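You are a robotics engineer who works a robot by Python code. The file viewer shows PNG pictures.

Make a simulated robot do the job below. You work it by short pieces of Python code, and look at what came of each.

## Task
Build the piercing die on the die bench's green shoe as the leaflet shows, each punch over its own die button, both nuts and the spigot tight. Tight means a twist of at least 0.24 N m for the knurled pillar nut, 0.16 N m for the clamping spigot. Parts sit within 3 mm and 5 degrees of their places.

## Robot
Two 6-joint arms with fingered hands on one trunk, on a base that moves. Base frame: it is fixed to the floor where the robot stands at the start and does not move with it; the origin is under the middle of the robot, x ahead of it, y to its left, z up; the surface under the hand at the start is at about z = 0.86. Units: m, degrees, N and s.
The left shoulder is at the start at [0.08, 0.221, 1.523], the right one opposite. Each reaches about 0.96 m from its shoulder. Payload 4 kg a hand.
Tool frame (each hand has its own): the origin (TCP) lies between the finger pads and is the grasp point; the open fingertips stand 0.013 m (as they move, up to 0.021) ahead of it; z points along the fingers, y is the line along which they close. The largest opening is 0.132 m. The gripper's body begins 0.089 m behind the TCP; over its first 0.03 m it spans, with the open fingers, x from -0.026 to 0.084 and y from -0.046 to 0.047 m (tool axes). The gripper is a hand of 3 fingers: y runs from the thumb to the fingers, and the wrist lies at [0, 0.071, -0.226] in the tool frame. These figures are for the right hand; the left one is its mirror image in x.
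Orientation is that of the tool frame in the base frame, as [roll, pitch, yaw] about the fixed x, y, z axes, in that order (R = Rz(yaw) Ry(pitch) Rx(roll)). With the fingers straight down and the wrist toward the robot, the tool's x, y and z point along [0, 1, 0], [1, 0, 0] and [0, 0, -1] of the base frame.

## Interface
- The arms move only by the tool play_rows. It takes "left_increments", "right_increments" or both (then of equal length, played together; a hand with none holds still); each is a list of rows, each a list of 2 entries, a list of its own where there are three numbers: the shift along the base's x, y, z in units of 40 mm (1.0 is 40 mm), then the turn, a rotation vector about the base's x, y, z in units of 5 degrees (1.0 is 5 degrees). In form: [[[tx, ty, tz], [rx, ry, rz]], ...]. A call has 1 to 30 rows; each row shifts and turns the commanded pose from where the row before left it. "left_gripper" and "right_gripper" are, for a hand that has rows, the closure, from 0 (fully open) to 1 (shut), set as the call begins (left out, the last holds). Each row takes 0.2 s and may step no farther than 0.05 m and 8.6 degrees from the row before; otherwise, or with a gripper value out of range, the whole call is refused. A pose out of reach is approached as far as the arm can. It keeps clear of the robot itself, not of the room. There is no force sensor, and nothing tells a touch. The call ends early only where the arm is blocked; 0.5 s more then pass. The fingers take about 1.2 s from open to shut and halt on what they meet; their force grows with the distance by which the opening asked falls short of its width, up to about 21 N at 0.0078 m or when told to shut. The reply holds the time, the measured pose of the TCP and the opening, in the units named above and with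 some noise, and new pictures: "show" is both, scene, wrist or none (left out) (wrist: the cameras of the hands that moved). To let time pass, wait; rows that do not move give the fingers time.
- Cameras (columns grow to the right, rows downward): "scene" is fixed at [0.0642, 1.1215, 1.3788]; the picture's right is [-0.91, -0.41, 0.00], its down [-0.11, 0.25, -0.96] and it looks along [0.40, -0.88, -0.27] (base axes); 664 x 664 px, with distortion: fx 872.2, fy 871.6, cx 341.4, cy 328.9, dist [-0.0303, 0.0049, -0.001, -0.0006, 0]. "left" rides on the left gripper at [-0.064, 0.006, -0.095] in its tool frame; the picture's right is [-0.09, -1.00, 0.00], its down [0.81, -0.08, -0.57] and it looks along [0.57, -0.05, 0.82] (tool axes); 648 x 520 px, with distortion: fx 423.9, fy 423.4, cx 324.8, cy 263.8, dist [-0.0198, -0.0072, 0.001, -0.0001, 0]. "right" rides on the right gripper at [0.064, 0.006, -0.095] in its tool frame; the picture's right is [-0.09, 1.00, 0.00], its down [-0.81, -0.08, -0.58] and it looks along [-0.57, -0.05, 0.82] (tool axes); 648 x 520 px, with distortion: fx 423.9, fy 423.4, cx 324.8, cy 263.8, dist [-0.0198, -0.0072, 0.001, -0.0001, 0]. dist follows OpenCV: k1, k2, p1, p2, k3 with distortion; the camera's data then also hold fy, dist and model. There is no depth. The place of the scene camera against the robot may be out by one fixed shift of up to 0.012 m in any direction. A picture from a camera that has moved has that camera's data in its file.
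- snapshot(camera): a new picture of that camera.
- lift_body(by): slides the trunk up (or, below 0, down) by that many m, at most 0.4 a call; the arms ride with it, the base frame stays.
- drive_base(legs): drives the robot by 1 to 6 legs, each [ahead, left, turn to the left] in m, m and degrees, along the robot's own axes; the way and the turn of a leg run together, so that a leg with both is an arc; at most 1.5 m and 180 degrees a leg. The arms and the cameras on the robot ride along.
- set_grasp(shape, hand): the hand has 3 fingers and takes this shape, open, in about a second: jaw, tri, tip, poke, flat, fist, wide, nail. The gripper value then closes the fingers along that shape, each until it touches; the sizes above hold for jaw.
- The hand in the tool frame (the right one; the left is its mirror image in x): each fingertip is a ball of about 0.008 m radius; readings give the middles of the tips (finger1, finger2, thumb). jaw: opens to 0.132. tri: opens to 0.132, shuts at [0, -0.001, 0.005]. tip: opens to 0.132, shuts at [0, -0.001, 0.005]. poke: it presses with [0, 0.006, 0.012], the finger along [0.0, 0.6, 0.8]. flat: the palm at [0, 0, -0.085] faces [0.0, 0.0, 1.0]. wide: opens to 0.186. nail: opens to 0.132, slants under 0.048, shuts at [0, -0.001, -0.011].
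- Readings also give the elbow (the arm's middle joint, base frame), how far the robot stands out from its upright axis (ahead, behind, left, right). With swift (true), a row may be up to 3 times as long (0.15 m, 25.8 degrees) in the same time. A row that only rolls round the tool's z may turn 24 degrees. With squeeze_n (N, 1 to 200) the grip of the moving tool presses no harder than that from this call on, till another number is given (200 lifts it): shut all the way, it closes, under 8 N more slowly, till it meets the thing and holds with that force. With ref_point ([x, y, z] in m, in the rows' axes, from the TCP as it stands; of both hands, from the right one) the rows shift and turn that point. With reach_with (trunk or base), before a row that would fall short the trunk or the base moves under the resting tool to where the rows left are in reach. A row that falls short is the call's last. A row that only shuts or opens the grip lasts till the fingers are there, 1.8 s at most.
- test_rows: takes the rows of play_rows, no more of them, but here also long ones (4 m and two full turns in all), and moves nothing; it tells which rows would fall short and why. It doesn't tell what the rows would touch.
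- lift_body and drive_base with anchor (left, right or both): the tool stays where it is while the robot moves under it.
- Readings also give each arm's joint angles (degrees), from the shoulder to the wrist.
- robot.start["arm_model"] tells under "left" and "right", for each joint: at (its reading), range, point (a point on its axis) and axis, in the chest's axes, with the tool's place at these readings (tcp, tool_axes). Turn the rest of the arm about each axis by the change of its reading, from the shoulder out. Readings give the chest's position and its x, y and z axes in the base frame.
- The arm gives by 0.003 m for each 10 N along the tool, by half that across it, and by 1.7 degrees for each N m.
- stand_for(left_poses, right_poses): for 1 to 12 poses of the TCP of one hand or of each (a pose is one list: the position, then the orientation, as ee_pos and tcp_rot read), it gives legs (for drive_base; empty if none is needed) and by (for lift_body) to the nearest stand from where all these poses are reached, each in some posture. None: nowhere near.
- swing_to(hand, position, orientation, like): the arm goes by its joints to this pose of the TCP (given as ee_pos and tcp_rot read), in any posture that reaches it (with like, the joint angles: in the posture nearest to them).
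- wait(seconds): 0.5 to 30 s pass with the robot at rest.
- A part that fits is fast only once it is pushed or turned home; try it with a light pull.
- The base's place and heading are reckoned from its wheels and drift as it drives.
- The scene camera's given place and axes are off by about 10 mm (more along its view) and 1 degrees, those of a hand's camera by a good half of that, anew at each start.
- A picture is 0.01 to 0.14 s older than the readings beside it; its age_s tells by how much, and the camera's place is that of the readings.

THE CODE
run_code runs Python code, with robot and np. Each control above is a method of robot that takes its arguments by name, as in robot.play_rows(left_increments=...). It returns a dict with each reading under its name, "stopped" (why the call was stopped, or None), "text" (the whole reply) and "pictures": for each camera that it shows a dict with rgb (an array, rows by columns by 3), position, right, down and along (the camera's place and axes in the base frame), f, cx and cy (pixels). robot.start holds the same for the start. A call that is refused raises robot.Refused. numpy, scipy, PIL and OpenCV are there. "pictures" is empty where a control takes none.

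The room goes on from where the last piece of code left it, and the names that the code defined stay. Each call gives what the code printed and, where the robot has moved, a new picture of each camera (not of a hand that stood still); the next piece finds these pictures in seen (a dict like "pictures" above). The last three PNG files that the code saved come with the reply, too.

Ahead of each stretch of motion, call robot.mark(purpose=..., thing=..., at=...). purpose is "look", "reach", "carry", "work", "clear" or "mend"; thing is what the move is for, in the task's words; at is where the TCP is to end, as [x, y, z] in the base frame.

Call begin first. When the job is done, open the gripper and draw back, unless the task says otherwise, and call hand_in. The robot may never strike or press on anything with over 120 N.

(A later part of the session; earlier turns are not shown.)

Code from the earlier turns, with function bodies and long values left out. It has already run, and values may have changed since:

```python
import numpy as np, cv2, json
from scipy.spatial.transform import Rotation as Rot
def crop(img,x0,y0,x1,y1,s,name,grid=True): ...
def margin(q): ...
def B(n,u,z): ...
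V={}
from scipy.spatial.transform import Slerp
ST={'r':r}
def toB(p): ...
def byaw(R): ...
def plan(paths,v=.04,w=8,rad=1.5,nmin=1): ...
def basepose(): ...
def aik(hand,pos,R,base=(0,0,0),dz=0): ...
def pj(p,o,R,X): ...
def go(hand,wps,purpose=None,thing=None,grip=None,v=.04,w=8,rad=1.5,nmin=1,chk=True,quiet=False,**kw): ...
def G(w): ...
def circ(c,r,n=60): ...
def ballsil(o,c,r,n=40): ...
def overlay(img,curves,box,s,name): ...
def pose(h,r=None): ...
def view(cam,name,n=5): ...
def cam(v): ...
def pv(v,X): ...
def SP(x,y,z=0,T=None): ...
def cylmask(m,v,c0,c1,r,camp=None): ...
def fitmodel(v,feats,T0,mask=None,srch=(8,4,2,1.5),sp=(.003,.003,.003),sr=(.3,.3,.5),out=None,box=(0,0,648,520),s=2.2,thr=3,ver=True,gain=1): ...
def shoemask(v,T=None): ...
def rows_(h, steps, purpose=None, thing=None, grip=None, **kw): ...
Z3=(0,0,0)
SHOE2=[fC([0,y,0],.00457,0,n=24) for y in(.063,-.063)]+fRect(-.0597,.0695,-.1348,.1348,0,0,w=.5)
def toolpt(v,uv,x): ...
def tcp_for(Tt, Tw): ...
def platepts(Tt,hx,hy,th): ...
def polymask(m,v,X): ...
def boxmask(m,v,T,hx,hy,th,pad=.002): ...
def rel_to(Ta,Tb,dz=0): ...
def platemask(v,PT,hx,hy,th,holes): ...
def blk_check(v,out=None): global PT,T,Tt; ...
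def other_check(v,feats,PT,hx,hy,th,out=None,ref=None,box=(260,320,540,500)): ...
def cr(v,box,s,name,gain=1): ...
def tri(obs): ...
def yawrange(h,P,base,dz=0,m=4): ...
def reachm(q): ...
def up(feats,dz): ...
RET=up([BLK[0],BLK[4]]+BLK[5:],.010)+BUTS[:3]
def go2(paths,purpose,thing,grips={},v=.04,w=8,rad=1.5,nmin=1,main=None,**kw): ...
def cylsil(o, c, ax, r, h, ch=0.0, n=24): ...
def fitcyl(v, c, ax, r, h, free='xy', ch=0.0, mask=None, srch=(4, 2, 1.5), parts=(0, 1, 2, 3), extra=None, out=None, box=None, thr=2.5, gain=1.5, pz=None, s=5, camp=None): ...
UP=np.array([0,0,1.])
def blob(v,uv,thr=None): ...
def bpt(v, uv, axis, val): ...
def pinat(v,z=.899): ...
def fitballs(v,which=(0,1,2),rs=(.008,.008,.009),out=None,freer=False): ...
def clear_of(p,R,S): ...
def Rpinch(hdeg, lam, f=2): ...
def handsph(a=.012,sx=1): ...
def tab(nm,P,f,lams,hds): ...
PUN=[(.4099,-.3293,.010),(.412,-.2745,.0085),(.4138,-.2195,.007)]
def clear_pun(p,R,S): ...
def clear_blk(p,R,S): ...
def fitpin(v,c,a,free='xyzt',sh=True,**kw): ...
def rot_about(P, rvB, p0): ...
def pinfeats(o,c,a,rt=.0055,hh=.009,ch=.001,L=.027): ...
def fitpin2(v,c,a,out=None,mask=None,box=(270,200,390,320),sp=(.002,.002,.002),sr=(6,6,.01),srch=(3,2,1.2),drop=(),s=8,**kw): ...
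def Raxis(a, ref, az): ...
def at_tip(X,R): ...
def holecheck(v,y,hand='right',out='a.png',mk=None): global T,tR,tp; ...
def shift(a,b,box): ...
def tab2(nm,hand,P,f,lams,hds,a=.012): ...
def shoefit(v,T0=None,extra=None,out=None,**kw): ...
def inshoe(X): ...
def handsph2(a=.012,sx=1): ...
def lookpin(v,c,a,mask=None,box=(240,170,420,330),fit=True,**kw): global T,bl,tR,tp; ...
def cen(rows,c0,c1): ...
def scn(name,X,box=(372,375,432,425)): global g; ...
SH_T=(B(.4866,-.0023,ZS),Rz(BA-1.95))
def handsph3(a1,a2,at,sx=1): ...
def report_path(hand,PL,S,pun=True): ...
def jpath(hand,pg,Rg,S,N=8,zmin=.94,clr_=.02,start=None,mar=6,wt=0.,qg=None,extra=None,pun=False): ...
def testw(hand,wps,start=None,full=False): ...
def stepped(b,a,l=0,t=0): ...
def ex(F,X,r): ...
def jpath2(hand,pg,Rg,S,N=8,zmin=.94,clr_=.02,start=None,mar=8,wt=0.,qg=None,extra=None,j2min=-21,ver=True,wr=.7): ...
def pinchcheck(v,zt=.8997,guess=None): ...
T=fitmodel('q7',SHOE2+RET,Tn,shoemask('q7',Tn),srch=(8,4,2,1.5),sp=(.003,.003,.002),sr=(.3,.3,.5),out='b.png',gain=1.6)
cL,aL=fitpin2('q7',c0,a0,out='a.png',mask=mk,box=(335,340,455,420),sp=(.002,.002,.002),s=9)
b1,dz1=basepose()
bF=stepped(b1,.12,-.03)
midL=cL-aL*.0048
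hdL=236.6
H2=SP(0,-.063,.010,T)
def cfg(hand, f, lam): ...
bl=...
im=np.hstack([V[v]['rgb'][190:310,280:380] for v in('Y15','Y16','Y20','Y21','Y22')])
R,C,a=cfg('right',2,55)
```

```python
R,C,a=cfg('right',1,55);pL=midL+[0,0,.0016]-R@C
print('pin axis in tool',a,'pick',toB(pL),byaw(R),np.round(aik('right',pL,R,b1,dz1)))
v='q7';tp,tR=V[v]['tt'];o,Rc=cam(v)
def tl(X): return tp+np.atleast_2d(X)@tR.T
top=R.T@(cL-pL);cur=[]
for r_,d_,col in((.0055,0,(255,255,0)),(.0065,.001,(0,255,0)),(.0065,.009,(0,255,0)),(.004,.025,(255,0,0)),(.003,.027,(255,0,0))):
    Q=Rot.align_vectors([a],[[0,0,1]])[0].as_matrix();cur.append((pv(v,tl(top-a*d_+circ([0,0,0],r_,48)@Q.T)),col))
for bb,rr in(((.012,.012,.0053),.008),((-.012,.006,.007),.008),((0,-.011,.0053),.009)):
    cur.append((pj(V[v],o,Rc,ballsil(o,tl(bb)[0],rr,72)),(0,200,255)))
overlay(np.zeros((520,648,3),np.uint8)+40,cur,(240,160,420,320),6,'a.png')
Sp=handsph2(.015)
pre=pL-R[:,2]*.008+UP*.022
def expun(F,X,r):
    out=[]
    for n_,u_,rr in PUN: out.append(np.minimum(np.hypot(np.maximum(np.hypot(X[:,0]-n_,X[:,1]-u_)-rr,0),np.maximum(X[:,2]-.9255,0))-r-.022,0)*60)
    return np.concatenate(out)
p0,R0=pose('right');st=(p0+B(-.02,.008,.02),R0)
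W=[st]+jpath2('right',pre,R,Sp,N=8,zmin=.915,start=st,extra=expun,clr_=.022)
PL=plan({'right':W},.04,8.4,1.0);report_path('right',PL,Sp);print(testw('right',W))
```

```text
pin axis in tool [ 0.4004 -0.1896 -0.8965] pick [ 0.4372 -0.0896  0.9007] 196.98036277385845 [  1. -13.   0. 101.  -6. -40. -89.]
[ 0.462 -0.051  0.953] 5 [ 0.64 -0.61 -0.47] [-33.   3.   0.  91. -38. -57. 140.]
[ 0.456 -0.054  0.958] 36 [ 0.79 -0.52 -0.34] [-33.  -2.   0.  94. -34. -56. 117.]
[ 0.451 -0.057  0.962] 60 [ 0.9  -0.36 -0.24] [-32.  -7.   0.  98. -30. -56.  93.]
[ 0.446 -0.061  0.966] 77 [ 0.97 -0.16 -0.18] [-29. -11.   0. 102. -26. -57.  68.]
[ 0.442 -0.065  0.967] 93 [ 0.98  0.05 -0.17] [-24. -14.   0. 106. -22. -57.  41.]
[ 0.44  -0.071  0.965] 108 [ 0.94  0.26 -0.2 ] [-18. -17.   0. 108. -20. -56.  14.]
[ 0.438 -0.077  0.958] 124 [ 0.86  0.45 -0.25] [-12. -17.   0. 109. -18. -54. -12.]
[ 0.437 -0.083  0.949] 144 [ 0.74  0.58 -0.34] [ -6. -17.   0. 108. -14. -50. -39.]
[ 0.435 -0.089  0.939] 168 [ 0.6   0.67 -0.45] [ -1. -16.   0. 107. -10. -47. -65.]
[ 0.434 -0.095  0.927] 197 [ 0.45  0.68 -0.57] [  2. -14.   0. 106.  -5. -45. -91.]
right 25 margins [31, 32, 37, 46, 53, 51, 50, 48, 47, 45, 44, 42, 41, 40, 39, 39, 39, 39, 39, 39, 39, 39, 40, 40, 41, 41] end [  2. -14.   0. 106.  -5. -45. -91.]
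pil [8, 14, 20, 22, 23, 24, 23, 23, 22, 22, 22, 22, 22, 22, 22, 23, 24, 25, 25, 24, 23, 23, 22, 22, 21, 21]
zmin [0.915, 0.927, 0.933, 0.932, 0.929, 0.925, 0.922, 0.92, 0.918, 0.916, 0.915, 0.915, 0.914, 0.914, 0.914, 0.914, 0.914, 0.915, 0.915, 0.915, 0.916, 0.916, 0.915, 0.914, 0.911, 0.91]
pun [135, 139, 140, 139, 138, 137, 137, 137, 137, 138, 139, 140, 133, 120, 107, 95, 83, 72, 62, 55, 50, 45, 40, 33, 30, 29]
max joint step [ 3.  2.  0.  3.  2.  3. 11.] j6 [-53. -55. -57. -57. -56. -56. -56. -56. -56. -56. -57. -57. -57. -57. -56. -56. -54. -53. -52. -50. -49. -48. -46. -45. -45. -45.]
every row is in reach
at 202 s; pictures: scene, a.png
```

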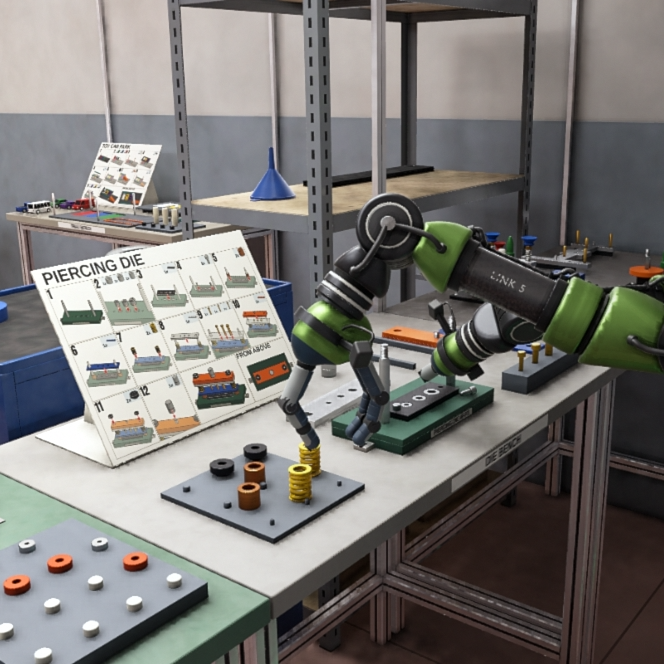

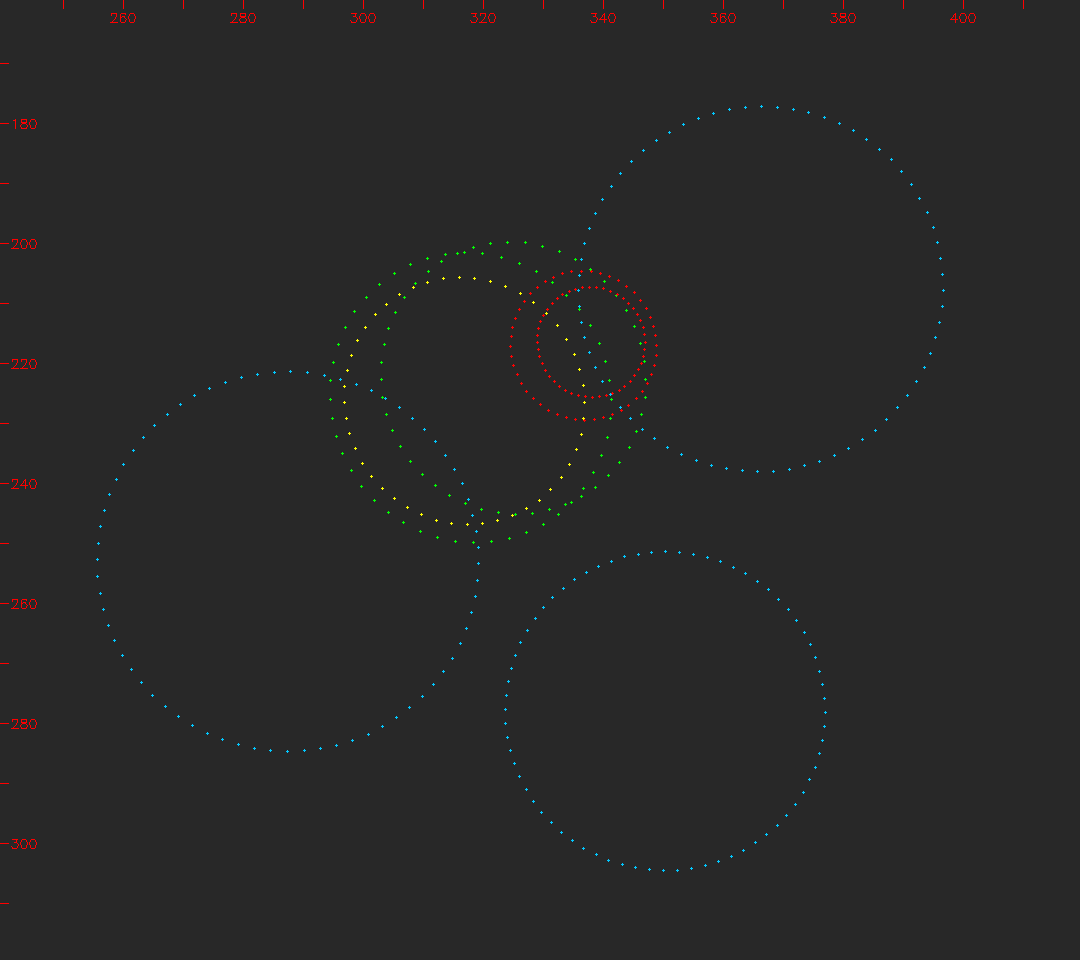

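```python
RL,CL_,aLt=R,C,a
go('right',W,'mend','second headed pin (lying on the shoe)',grip=G(.0138),v=.04,w=8.4,rad=1.0)
view('right','q8',5);cr('q8',(220,90,440,310),4.5,'a.png',1.5)
```

```text
right B [ 0.4338 -0.0949  0.9285] byaw 196.83 z [ 0.4513  0.6832 -0.574 ] w 0.0146 [1.7, -13.2, 0.0, 105.3, -4.9, -44.0, -91.1]
t 207.2 stopped None base [-0.1343, -0.0229, -0.9] chest z 1.4831
  err mm [0.1522 0.1977 1.1604] deg [ 0.0384  0.0797 -0.1048]
at 207 s; pictures: scene, right, a.png
```

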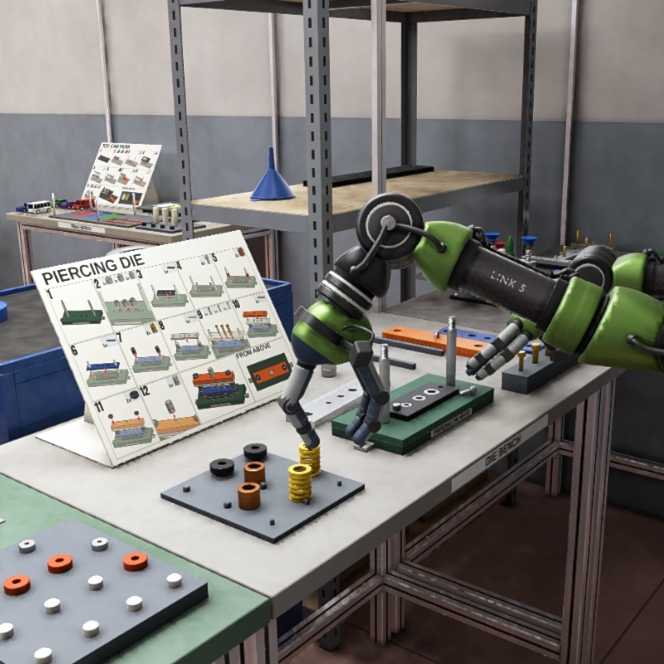

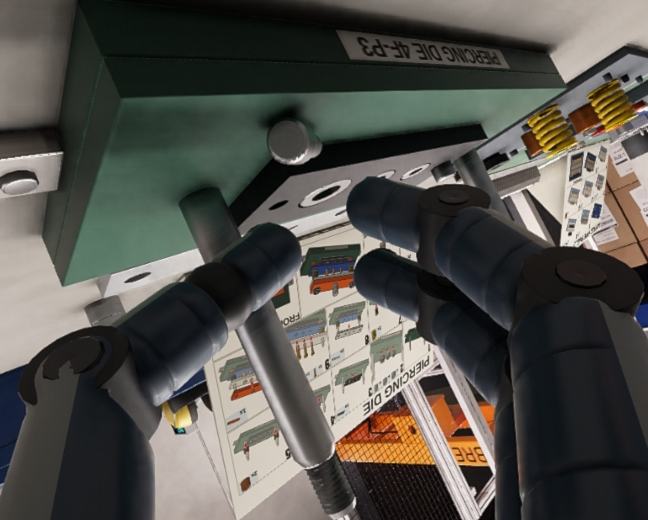

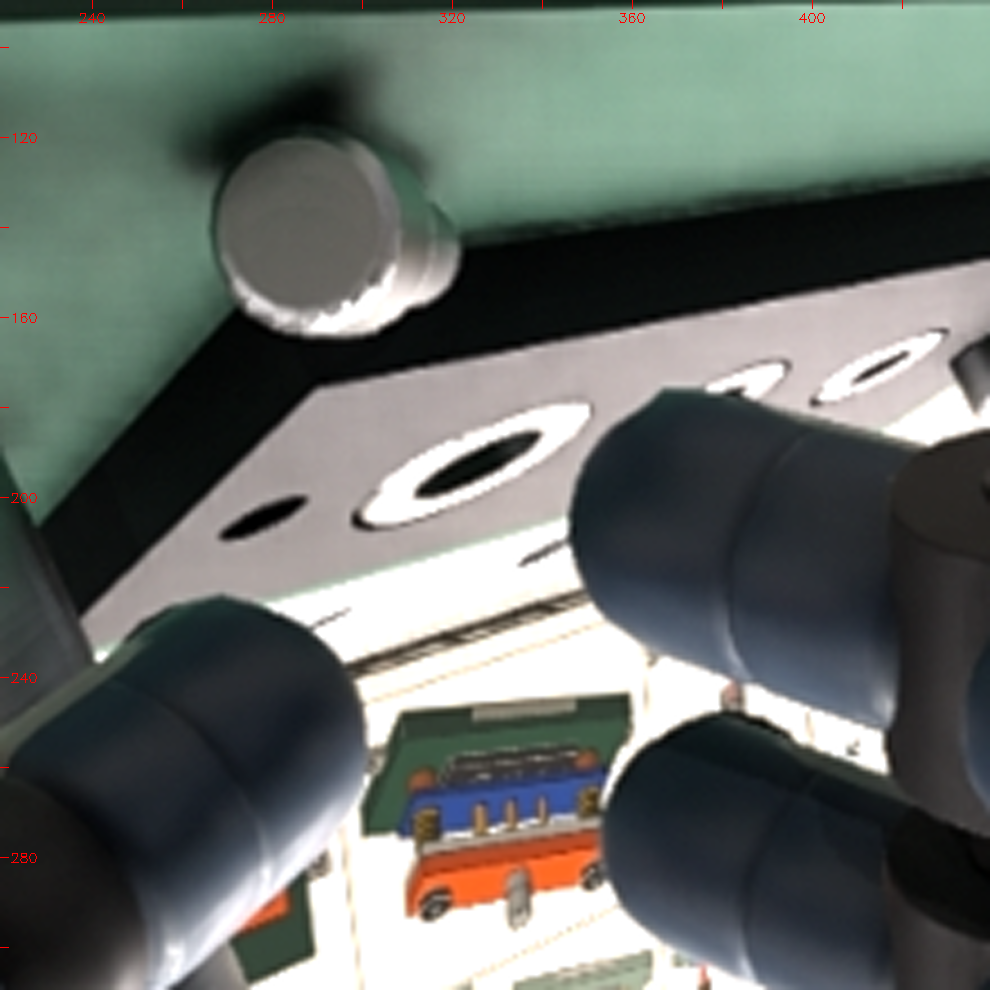

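```python
Tq7=T
pinS=Tq7[1].T@(cL-Tq7[0]);aS=Tq7[1].T@aL
def lookL(v,out=True):
    global T,tp,tR,bl,cP
    tp,tR=V[v]['tt'];m=shoemask(v,T);cylmask(m,v,T[0]+T[1]@pinS,T[0]+T[1]@(pinS-aS*.027),.009)
    T=fitmodel(v,SHOE2+RET,T,m,srch=(8,4,2,1.5),sp=(.003,.003,.003),sr=(.3,.3,.5),out='b.png',gain=1.8)
    cP=T[0]+T[1]@pinS;aP=T[1]@aS;bl=fitballs(v,(0,2))
    Q=Rot.align_vectors([aP],[[0,0,1]])[0].as_matrix()
    cur=[(pv(v,cP-aP*d_+circ([0,0,0],r_,40)@Q.T),col) for r_,d_,col in((.0055,0,(255,255,0)),(.0065,.009,(0,255,0)),(.004,.025,(255,0,0)))]
    m_=pv(v,cP[None])[0].astype(int)
    overlay(np.clip(V[v]['rgb']*1.8,0,255).astype(np.uint8),cur+[(pv(v,np.linspace(tp+tR@bl[0],tp+tR@bl[1],30)),(0,200,255))],(m_[0]-70,m_[1]-55,m_[0]+80,m_[1]+65),7,'a.png')
    f,t=[T[1].T@(tp+tR@b-T[0]) for b in bl];mid=pinS-aS*.0047;e=(f-t)/np.linalg.norm(f-t);m=(f+t)/2+e*.0005
    ah=aS*[1,1,0];ah/=np.linalg.norm(ah)
    print('shoe',toB(T[0])*1000,'f1',f*1000,'thumb',t*1000,'head mid',mid*1000,'along pinch %.2f along axis %.2f'%((mid-m)@e*1000,(mid-m)@ah*1000),'skew deg %.1f'%np.degrees(e@ah))
    return toB(T[1]@(mid-m))
print(lookL('q8'))
```

```text
q8 shift mm [-1.043   0.2449  0.8731] rot deg [ 0.1901 -0.0154 -0.2509]
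    [('c[ 0. 63.  0.]', 7, 24, 0.52), ('l[-60.   0.   0.]', 52, 53, 0.0), ('l[70.  0.  0.]', 17, 20, 0.07), ('l[   5. -135.    0.]', 22, 25, 0.18), ('l[  5. 135.   0.]', 12, 15, -0.31), ('c[ 0. 63.  0.]', 22, 48, -0.39), ('c[  0. -63.   0.]', 46, 48, 0.37), ('l[-28.   0.   0.]', 23, 23, 0.04), ('l[28.  0.  0.]', 0, 8, -1.31), ('l[  0. -75.   0.]', 8, 8, -0.42), ('c[ 0. 36. 10.]', 15, 15, 0.15), ('c[  0. -36.  10.]', 38, 40, 0.2)]
ball 0 [12.  14.7  5.7] r 8.0
ball 2 [  0.  -16.    4.9] r 9.0
shoe [484.8488  -2.5232 884.5794] f1 [-62.2334 -82.9105  36.8636] thumb [ -35.1754 -101.6781   35.352 ] head mid [-47.1367 -85.6568   7.0149] along pinch 0.66 along axis -6.45 skew deg -3.3
[ 0.0022  0.0063 -0.0291]
at 207 s; pictures: b.png, a.png
```

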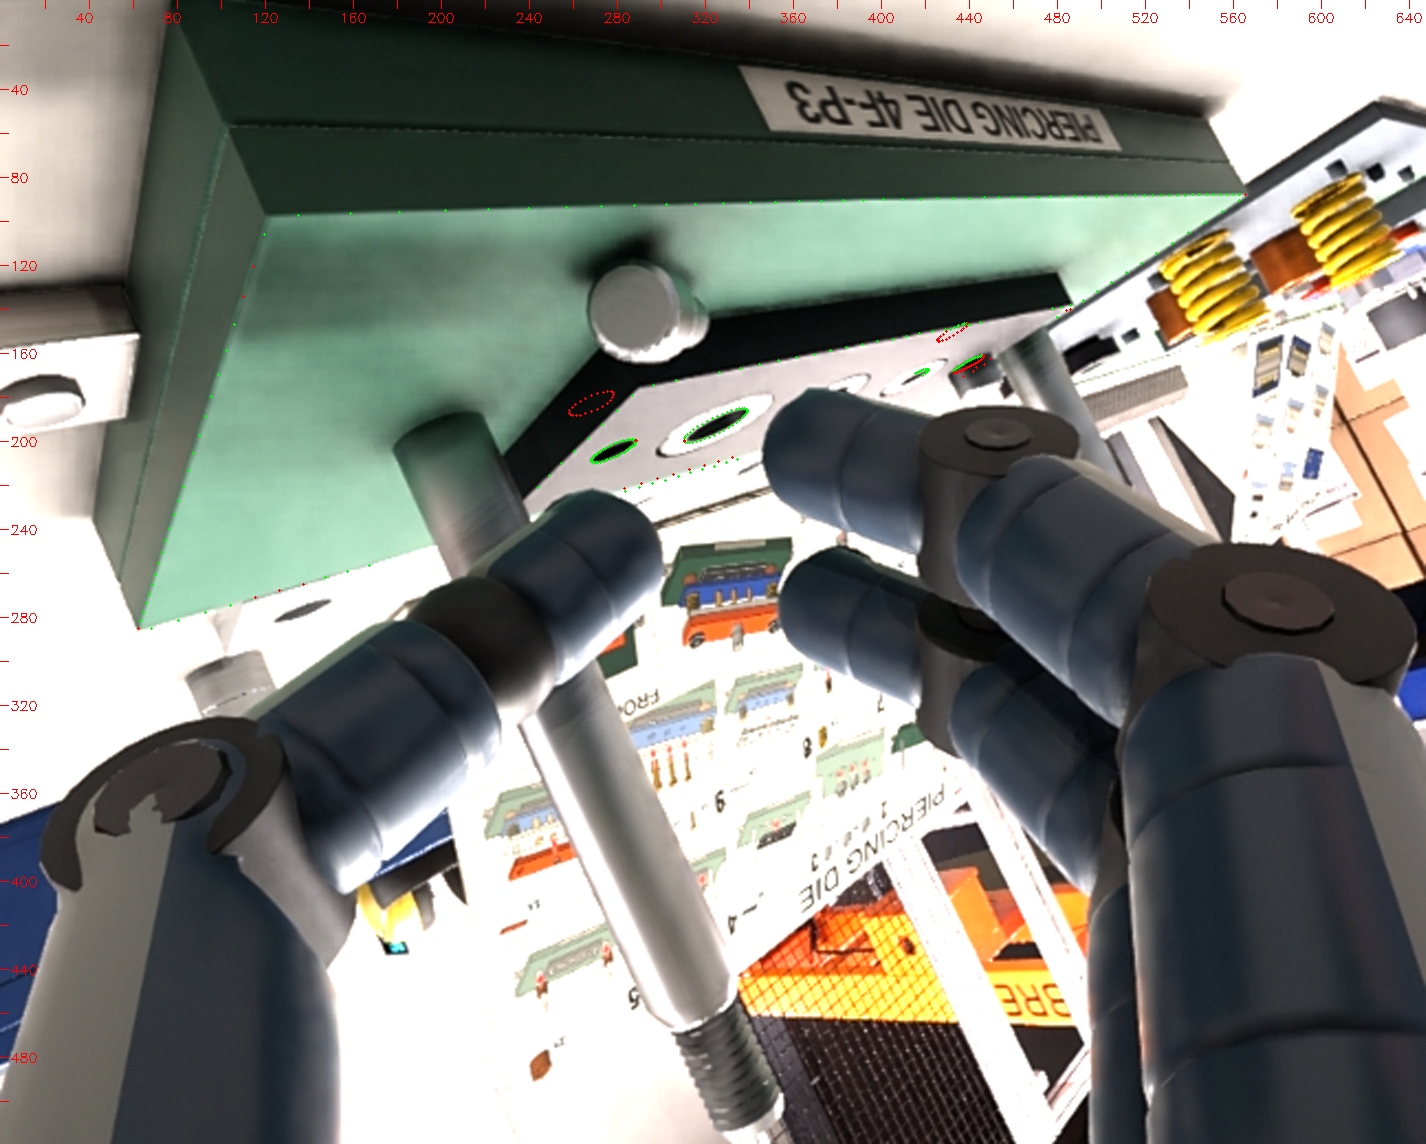

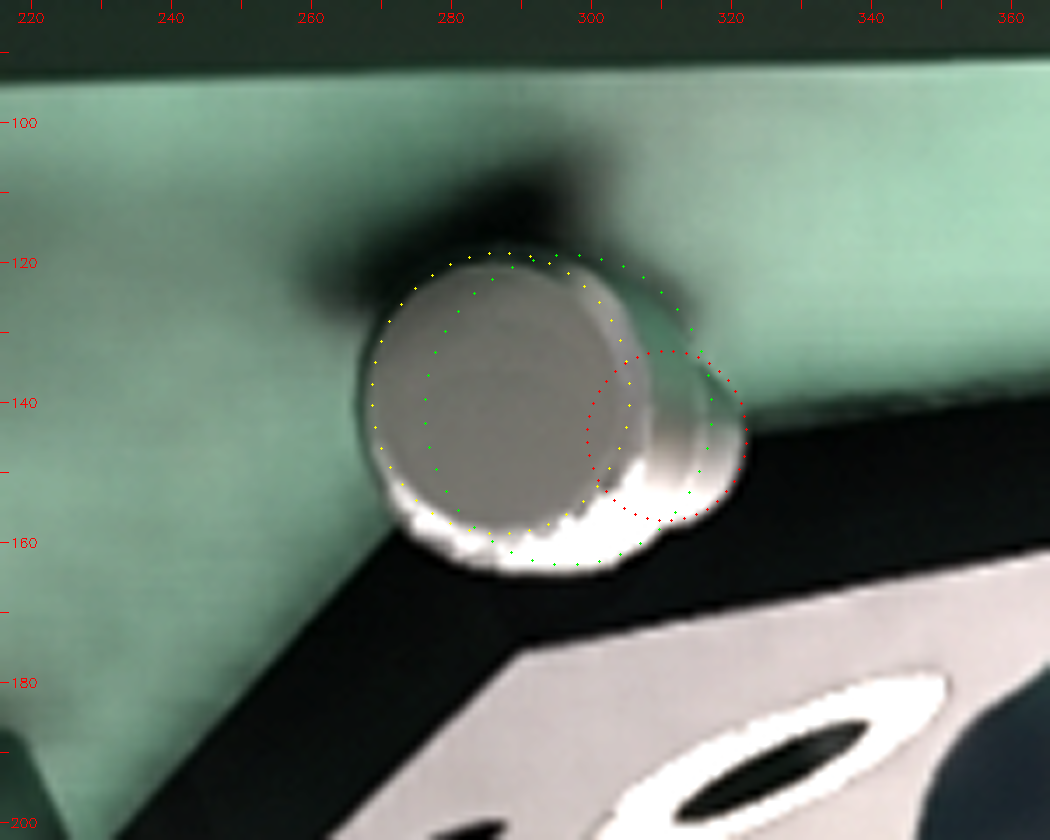

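```python
p0,R0=pose('right');d=B(.0021,.0064,-.0242)
go('right',[(p0+d*[.8,.8,.45],RL),(p0+d,RL)],'mend','second headed pin (lying on the shoe)',v=.007,w=3,rad=.8)
view('right','q9',5);print(lookL('q9'))
```

```text
right B [ 0.4357 -0.0887  0.9053] byaw 196.64 z [ 0.4517  0.6831 -0.5739] w 0.0146 [0.6, -12.3, 0.0, 100.7, -6.5, -40.4, -88.9]
t 208.6 stopped None base [-0.1343, -0.0229, -0.9] chest z 1.4831
  err mm [-0.1327 -0.2698  1.0593] deg [ 0.117   0.1426 -0.2008]
q9 shift mm [-0.3328 -0.1567 -0.2118] rot deg [ 0.1101  0.0777 -0.1634]
    [('l[-60.   0.   0.]', 53, 53, 0.0), ('l[70.  0.  0.]', 7, 9, 0.41), ('l[   5. -135.    0.]', 17, 18, -0.03), ('l[  5. 135.   0.]', 6, 13, 0.0), ('l[-28.   0.   0.]', 2, 3, -0.16), ('l[28.  0.  0.]', 8, 8, -0.04), ('l[ 0. 75.  0.]', 1, 1, -0.72), ('c[  0. -36.  10.]', 29, 29, 0.24)]
ball 0 [12.  14.6  5.6] r 8.0
ball 2 [  0.  -16.1   5.6] r 9.0
shoe [484.5102  -2.6672 884.3678] f1 [-59.9151 -76.7506  14.0349] thumb [-32.4784 -95.0132  12.0895] head mid [-47.1367 -85.6568   7.0149] along pinch 0.05 along axis 0.32 skew deg -2.2
[-0.0005 -0.     -0.0061]
at 209 s; pictures: scene, right, b.png, a.png
```

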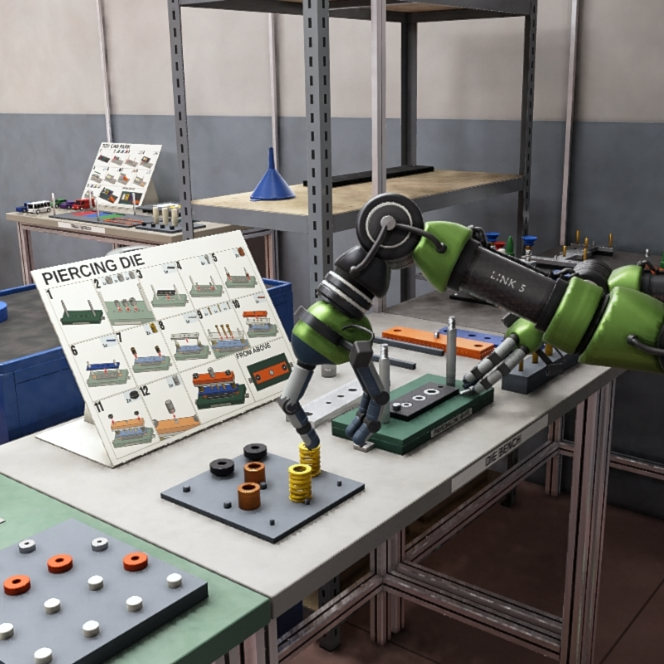

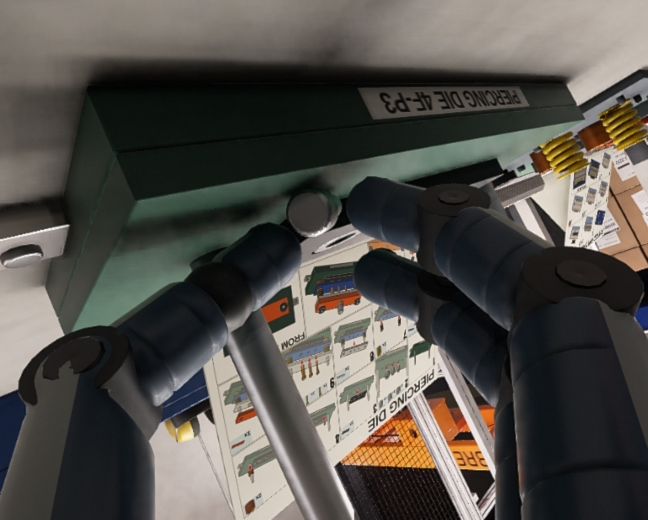

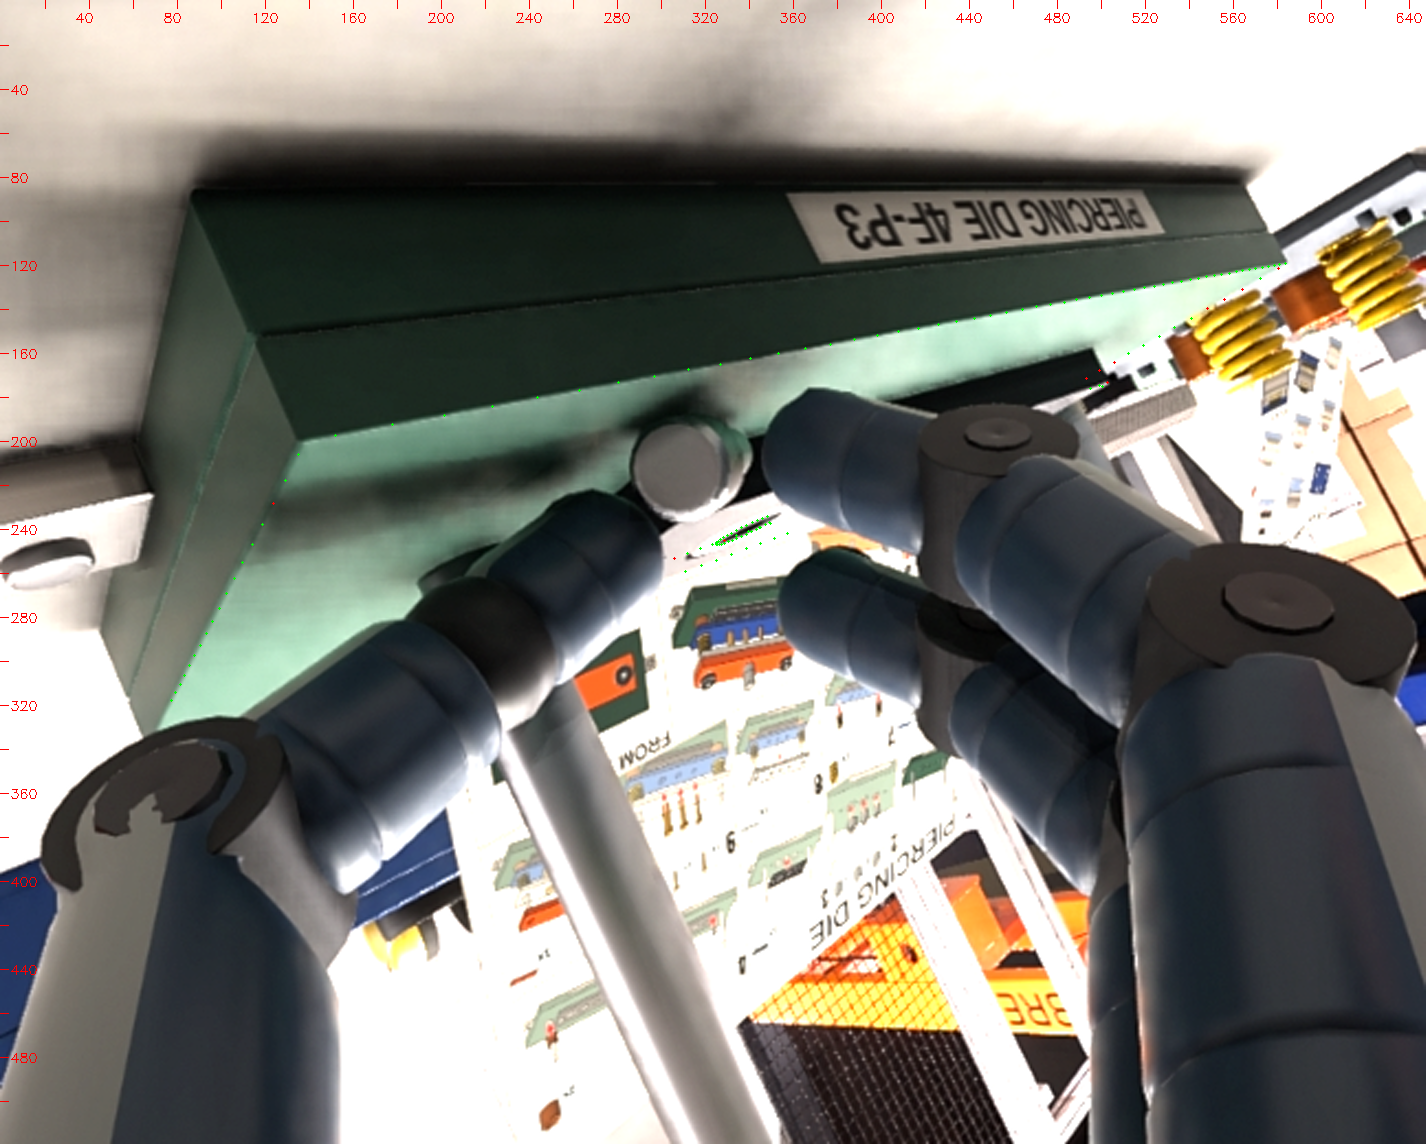

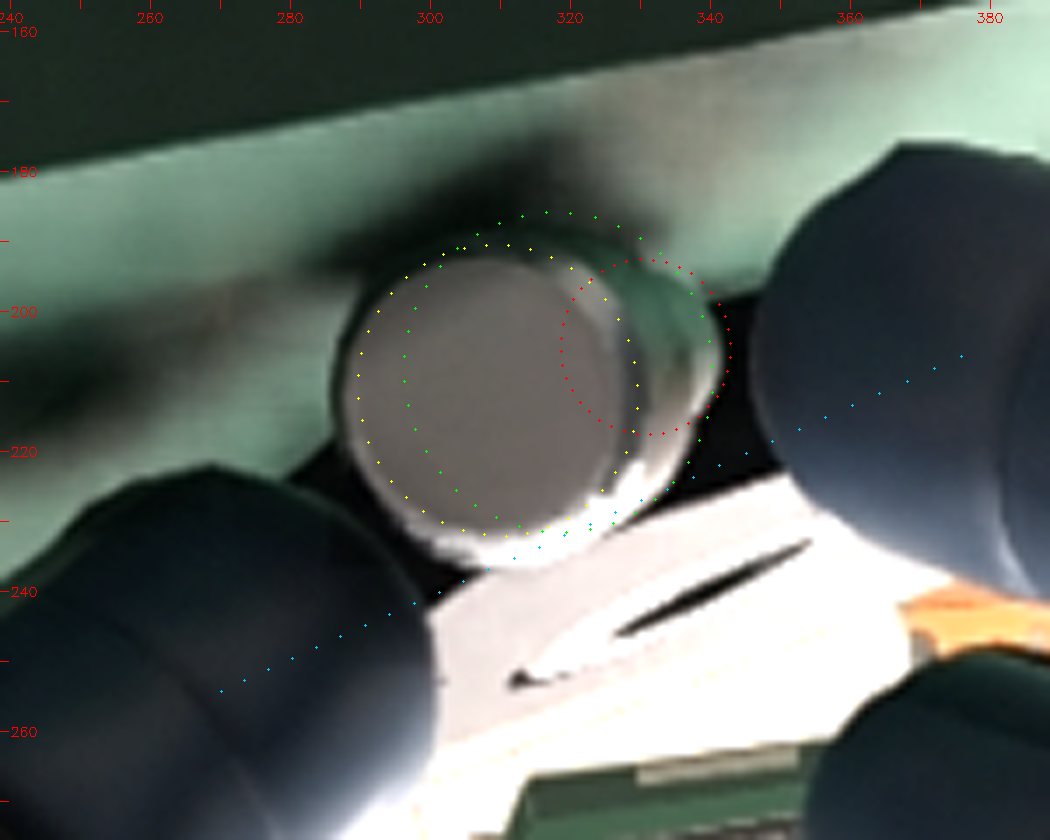

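```python
rows_('right',[((-.0002,-.0002,-.002),Z3),((0,0,-.0022),Z3),((0,0,-.0015),Z3),(Z3,Z3)],'mend','second headed pin (lying on the shoe)')
view('right','q10',4);print(lookL('q10'))
```

```text
cmd [-0.2 -0.2 -5.7] moved [ 0.8377 -0.5275 -3.    ] now [435.9087 -90.1658 902.5   ] w 0.0145 t 210.0 None
q10 shift mm [-0.3511 -0.1521 -0.7119] rot deg [-0.0503  0.0104  0.1931]
    [('l[-60.   0.   0.]', 53, 53, -0.02), ('l[70.  0.  0.]', 1, 1, 0.04), ('l[   5. -135.    0.]', 15, 16, -0.01), ('l[  5. 135.   0.]', 7, 13, -0.0), ('l[-28.   0.   0.]', 1, 3, 0.39), ('l[28.  0.  0.]', 8, 8, -0.04), ('l[ 0. 75.  0.]', 2, 2, -0.48), ('c[  0. -36.  10.]', 6, 6, 0.19)]
ball 0 [12.  14.7  5.6] r 8.0
ball 2 [  0.  -14.9   5. ] r 9.0
shoe [484.152   -2.8039 883.6563] f1 [-59.2779 -77.1942  11.0166] thumb [-32.8763 -95.1558  10.0489] head mid [-47.1367 -85.6568   7.0149] along pinch 0.56 along axis 0.14 skew deg -2.7
[-0.0006  0.0003 -0.0035]
at 210 s; pictures: scene, b.png, a.png
```

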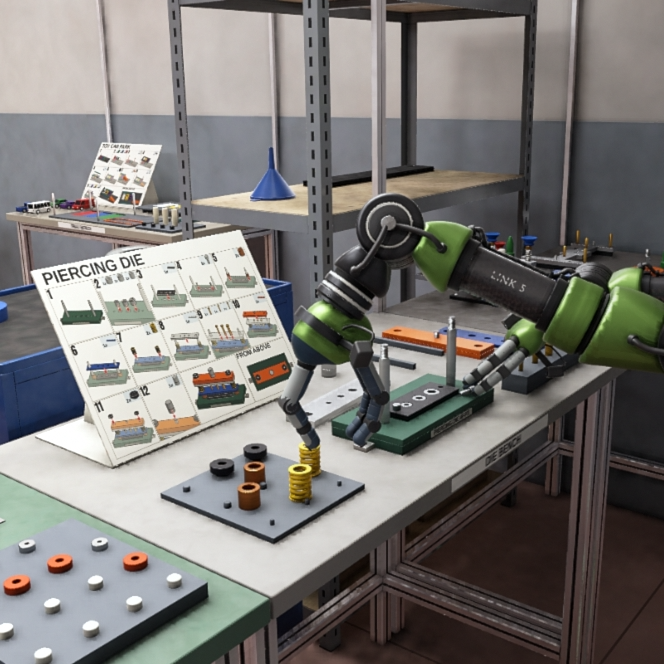

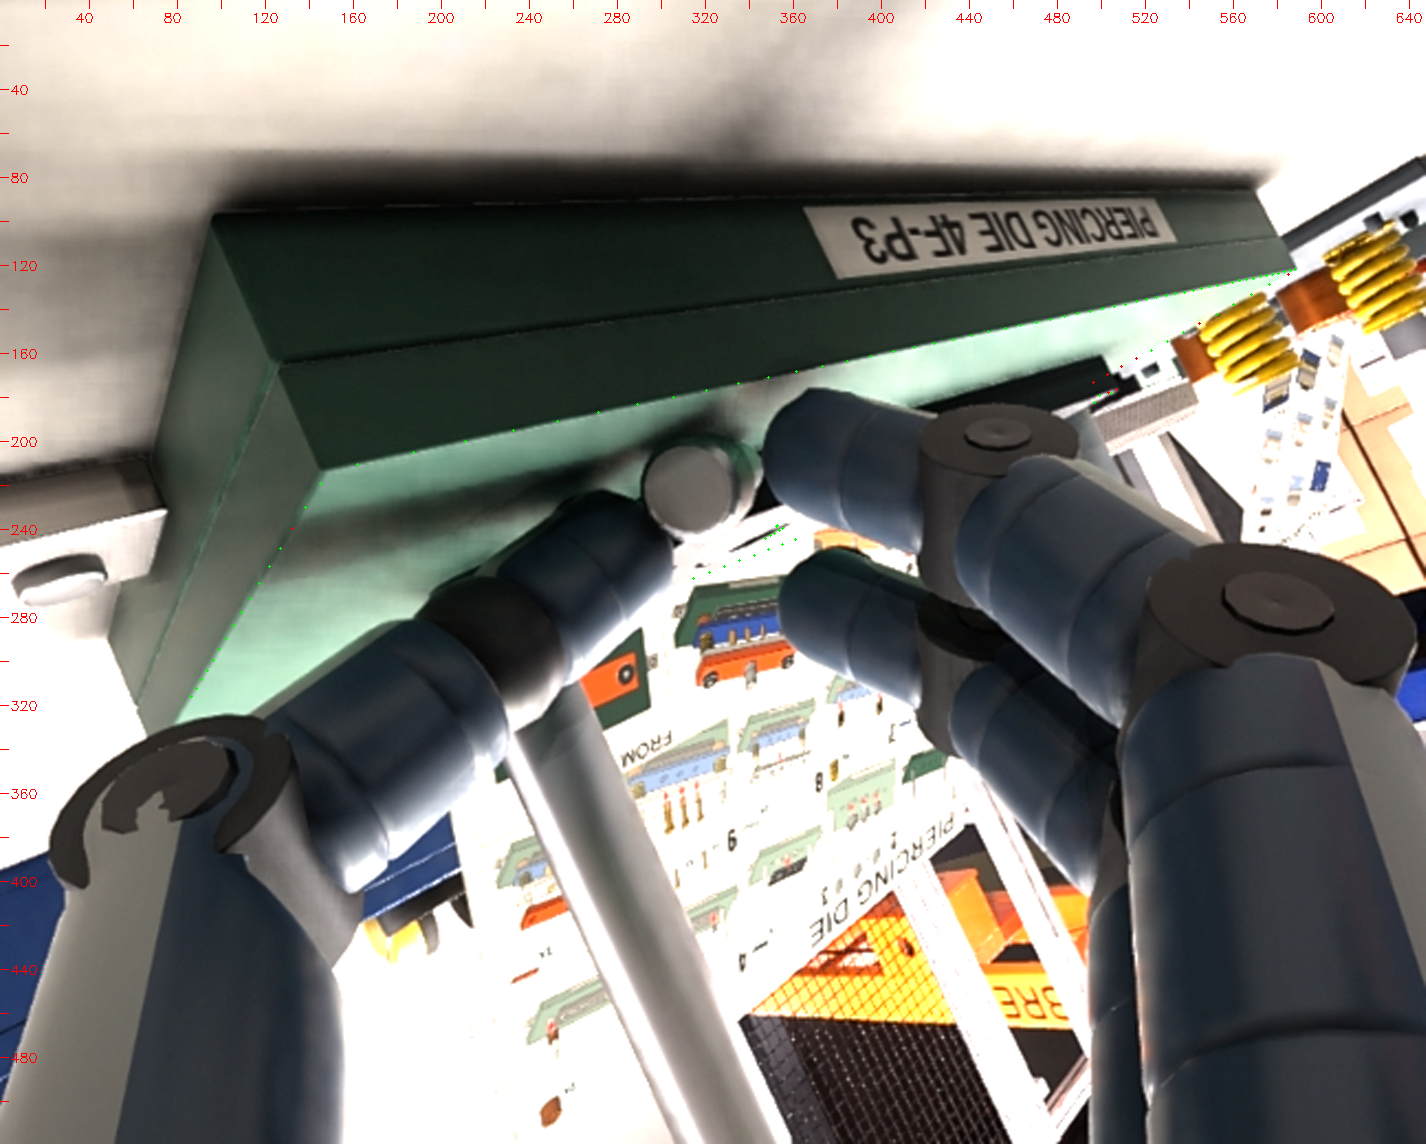

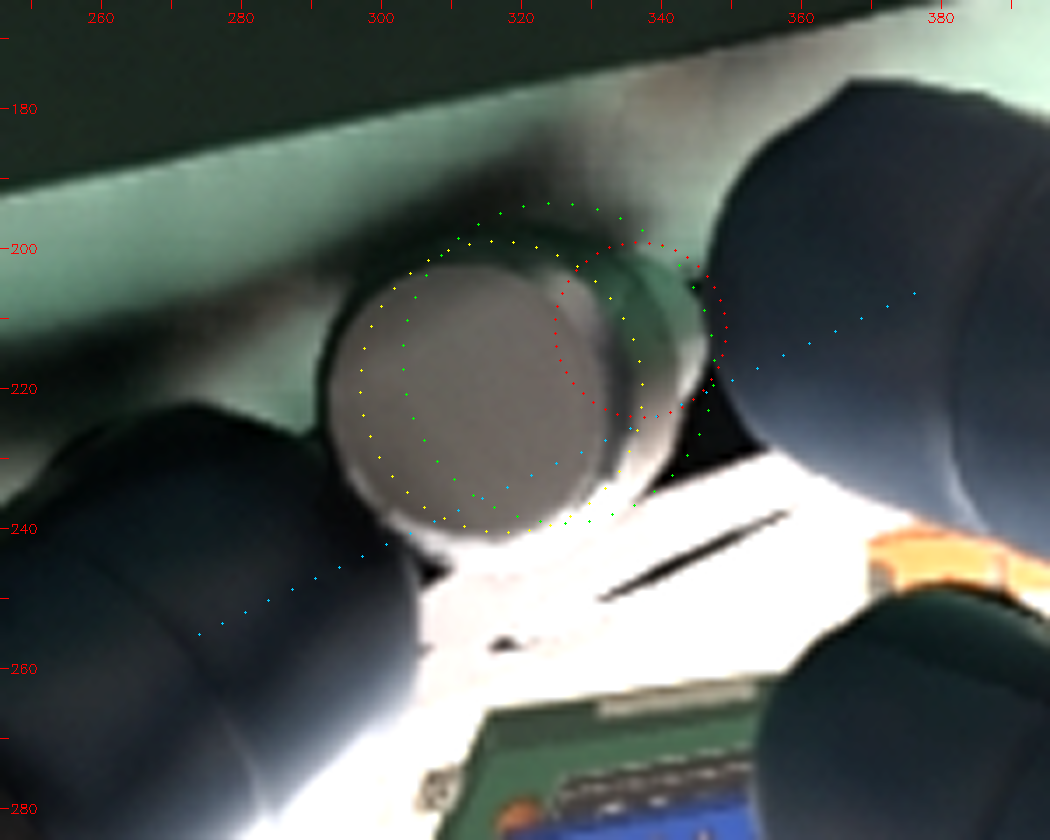

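```python
th=tp+tR@bl[1];f1=tp+tR@bl[0];e=toB(f1-th)*[1,1,0];e/=np.linalg.norm(e);hv=np.array([np.cos(np.radians(hdL)),np.sin(np.radians(hdL)),0])
rv1=np.cross([0,0,1],e)*2.5   # lowers f1
rv2=np.cross([0,0,1],hv)*3.5  # lowers the hand body
rv=rv1+rv2;d0=rot_about(th,rv,tp);Q=Rot.from_rotvec(np.radians(B(*rv))).as_matrix()
print(rv,d0*1000,'f1 dz',(Q@(f1-th)-(f1-th))[2]*1000)
S_=handsph2(.015);pn=tp+B(*d0)-UP*.002;print(clear_blk(pn,Q@tR,S_),clear_pun(pn,Q@tR,S_),clear_of(pn,Q@tR,S_))
if clear_blk(pn,Q@tR,S_)[1]>.87 and clear_pun(pn,Q@tR,S_)[0]>.008:
    rows_('right',[(d0*.5+[0,0,-.0002],rv*.5),(d0*.5+[0,0,-.0002],rv*.5)],'mend','second headed pin (lying on the shoe)')
    rows_('right',[(Z3,Z3)]*6,grip=1,squeeze_n=6);print(ST['r']['right_fingertips'])
    view('right','q11',4);print(lookL('q11'))
```

```text
[ 1.4389 -3.9393  0.    ] [-0.5305 -0.1938 -0.633 ] f1 dz -1.2932168506098631
([(99, 23.9), (41, 30.4), (42, 30.5), (100, 30.8)], 0.8791) (np.float64(0.014325274321747421), 100) (np.float64(0.01805624205645291), np.int64(31), np.float64(0.8791097514943252))
cmd [-0.5305 -0.1938 -1.033 ] moved [-1.9857  0.1641 -1.3   ] now [433.923  -90.0016 901.2   ] w 0.0134 t 211.1 None
cmd [0 0 0] moved [ 1.2366 -0.0267  0.5   ] now [435.1596 -90.0283 901.7   ] w 0.0029 t 212.6 None
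[[0.0118, 0.0129, 0.0046], [-0.0118, 0.0043, 0.0026], [-0.0007, -0.0084, 0.0037]]
q11 shift mm [0.4629 0.5056 0.7189] rot deg [-0.0859  0.0164 -0.1144]
    [('l[-60.   0.   0.]', 46, 47, 0.02), ('l[70.  0.  0.]', 3, 3, -0.17), ('l[   5. -135.    0.]', 24, 25, -0.03), ('l[  5. 135.   0.]', 11, 13, -0.21), ('l[-28.   0.   0.]', 3, 3, -0.2), ('l[ 0. 75.  0.]', 1, 1, 0.59)]
ball 0 [12.  13.3  5.7] r 8.0
ball 2 [ 0.  -9.2  4.2] r 9.0
shoe [484.6348  -2.3164 884.3745] f1 [-58.6676 -78.1681   8.8019] thumb [-37.227  -91.7585  11.7184] head mid [-47.1367 -85.6568   7.0149] along pinch -1.18 along axis 0.18 skew deg -0.9
[ 0.0012 -0.001  -0.0032]
at 213 s; pictures: scene, right, b.png, a.png
```

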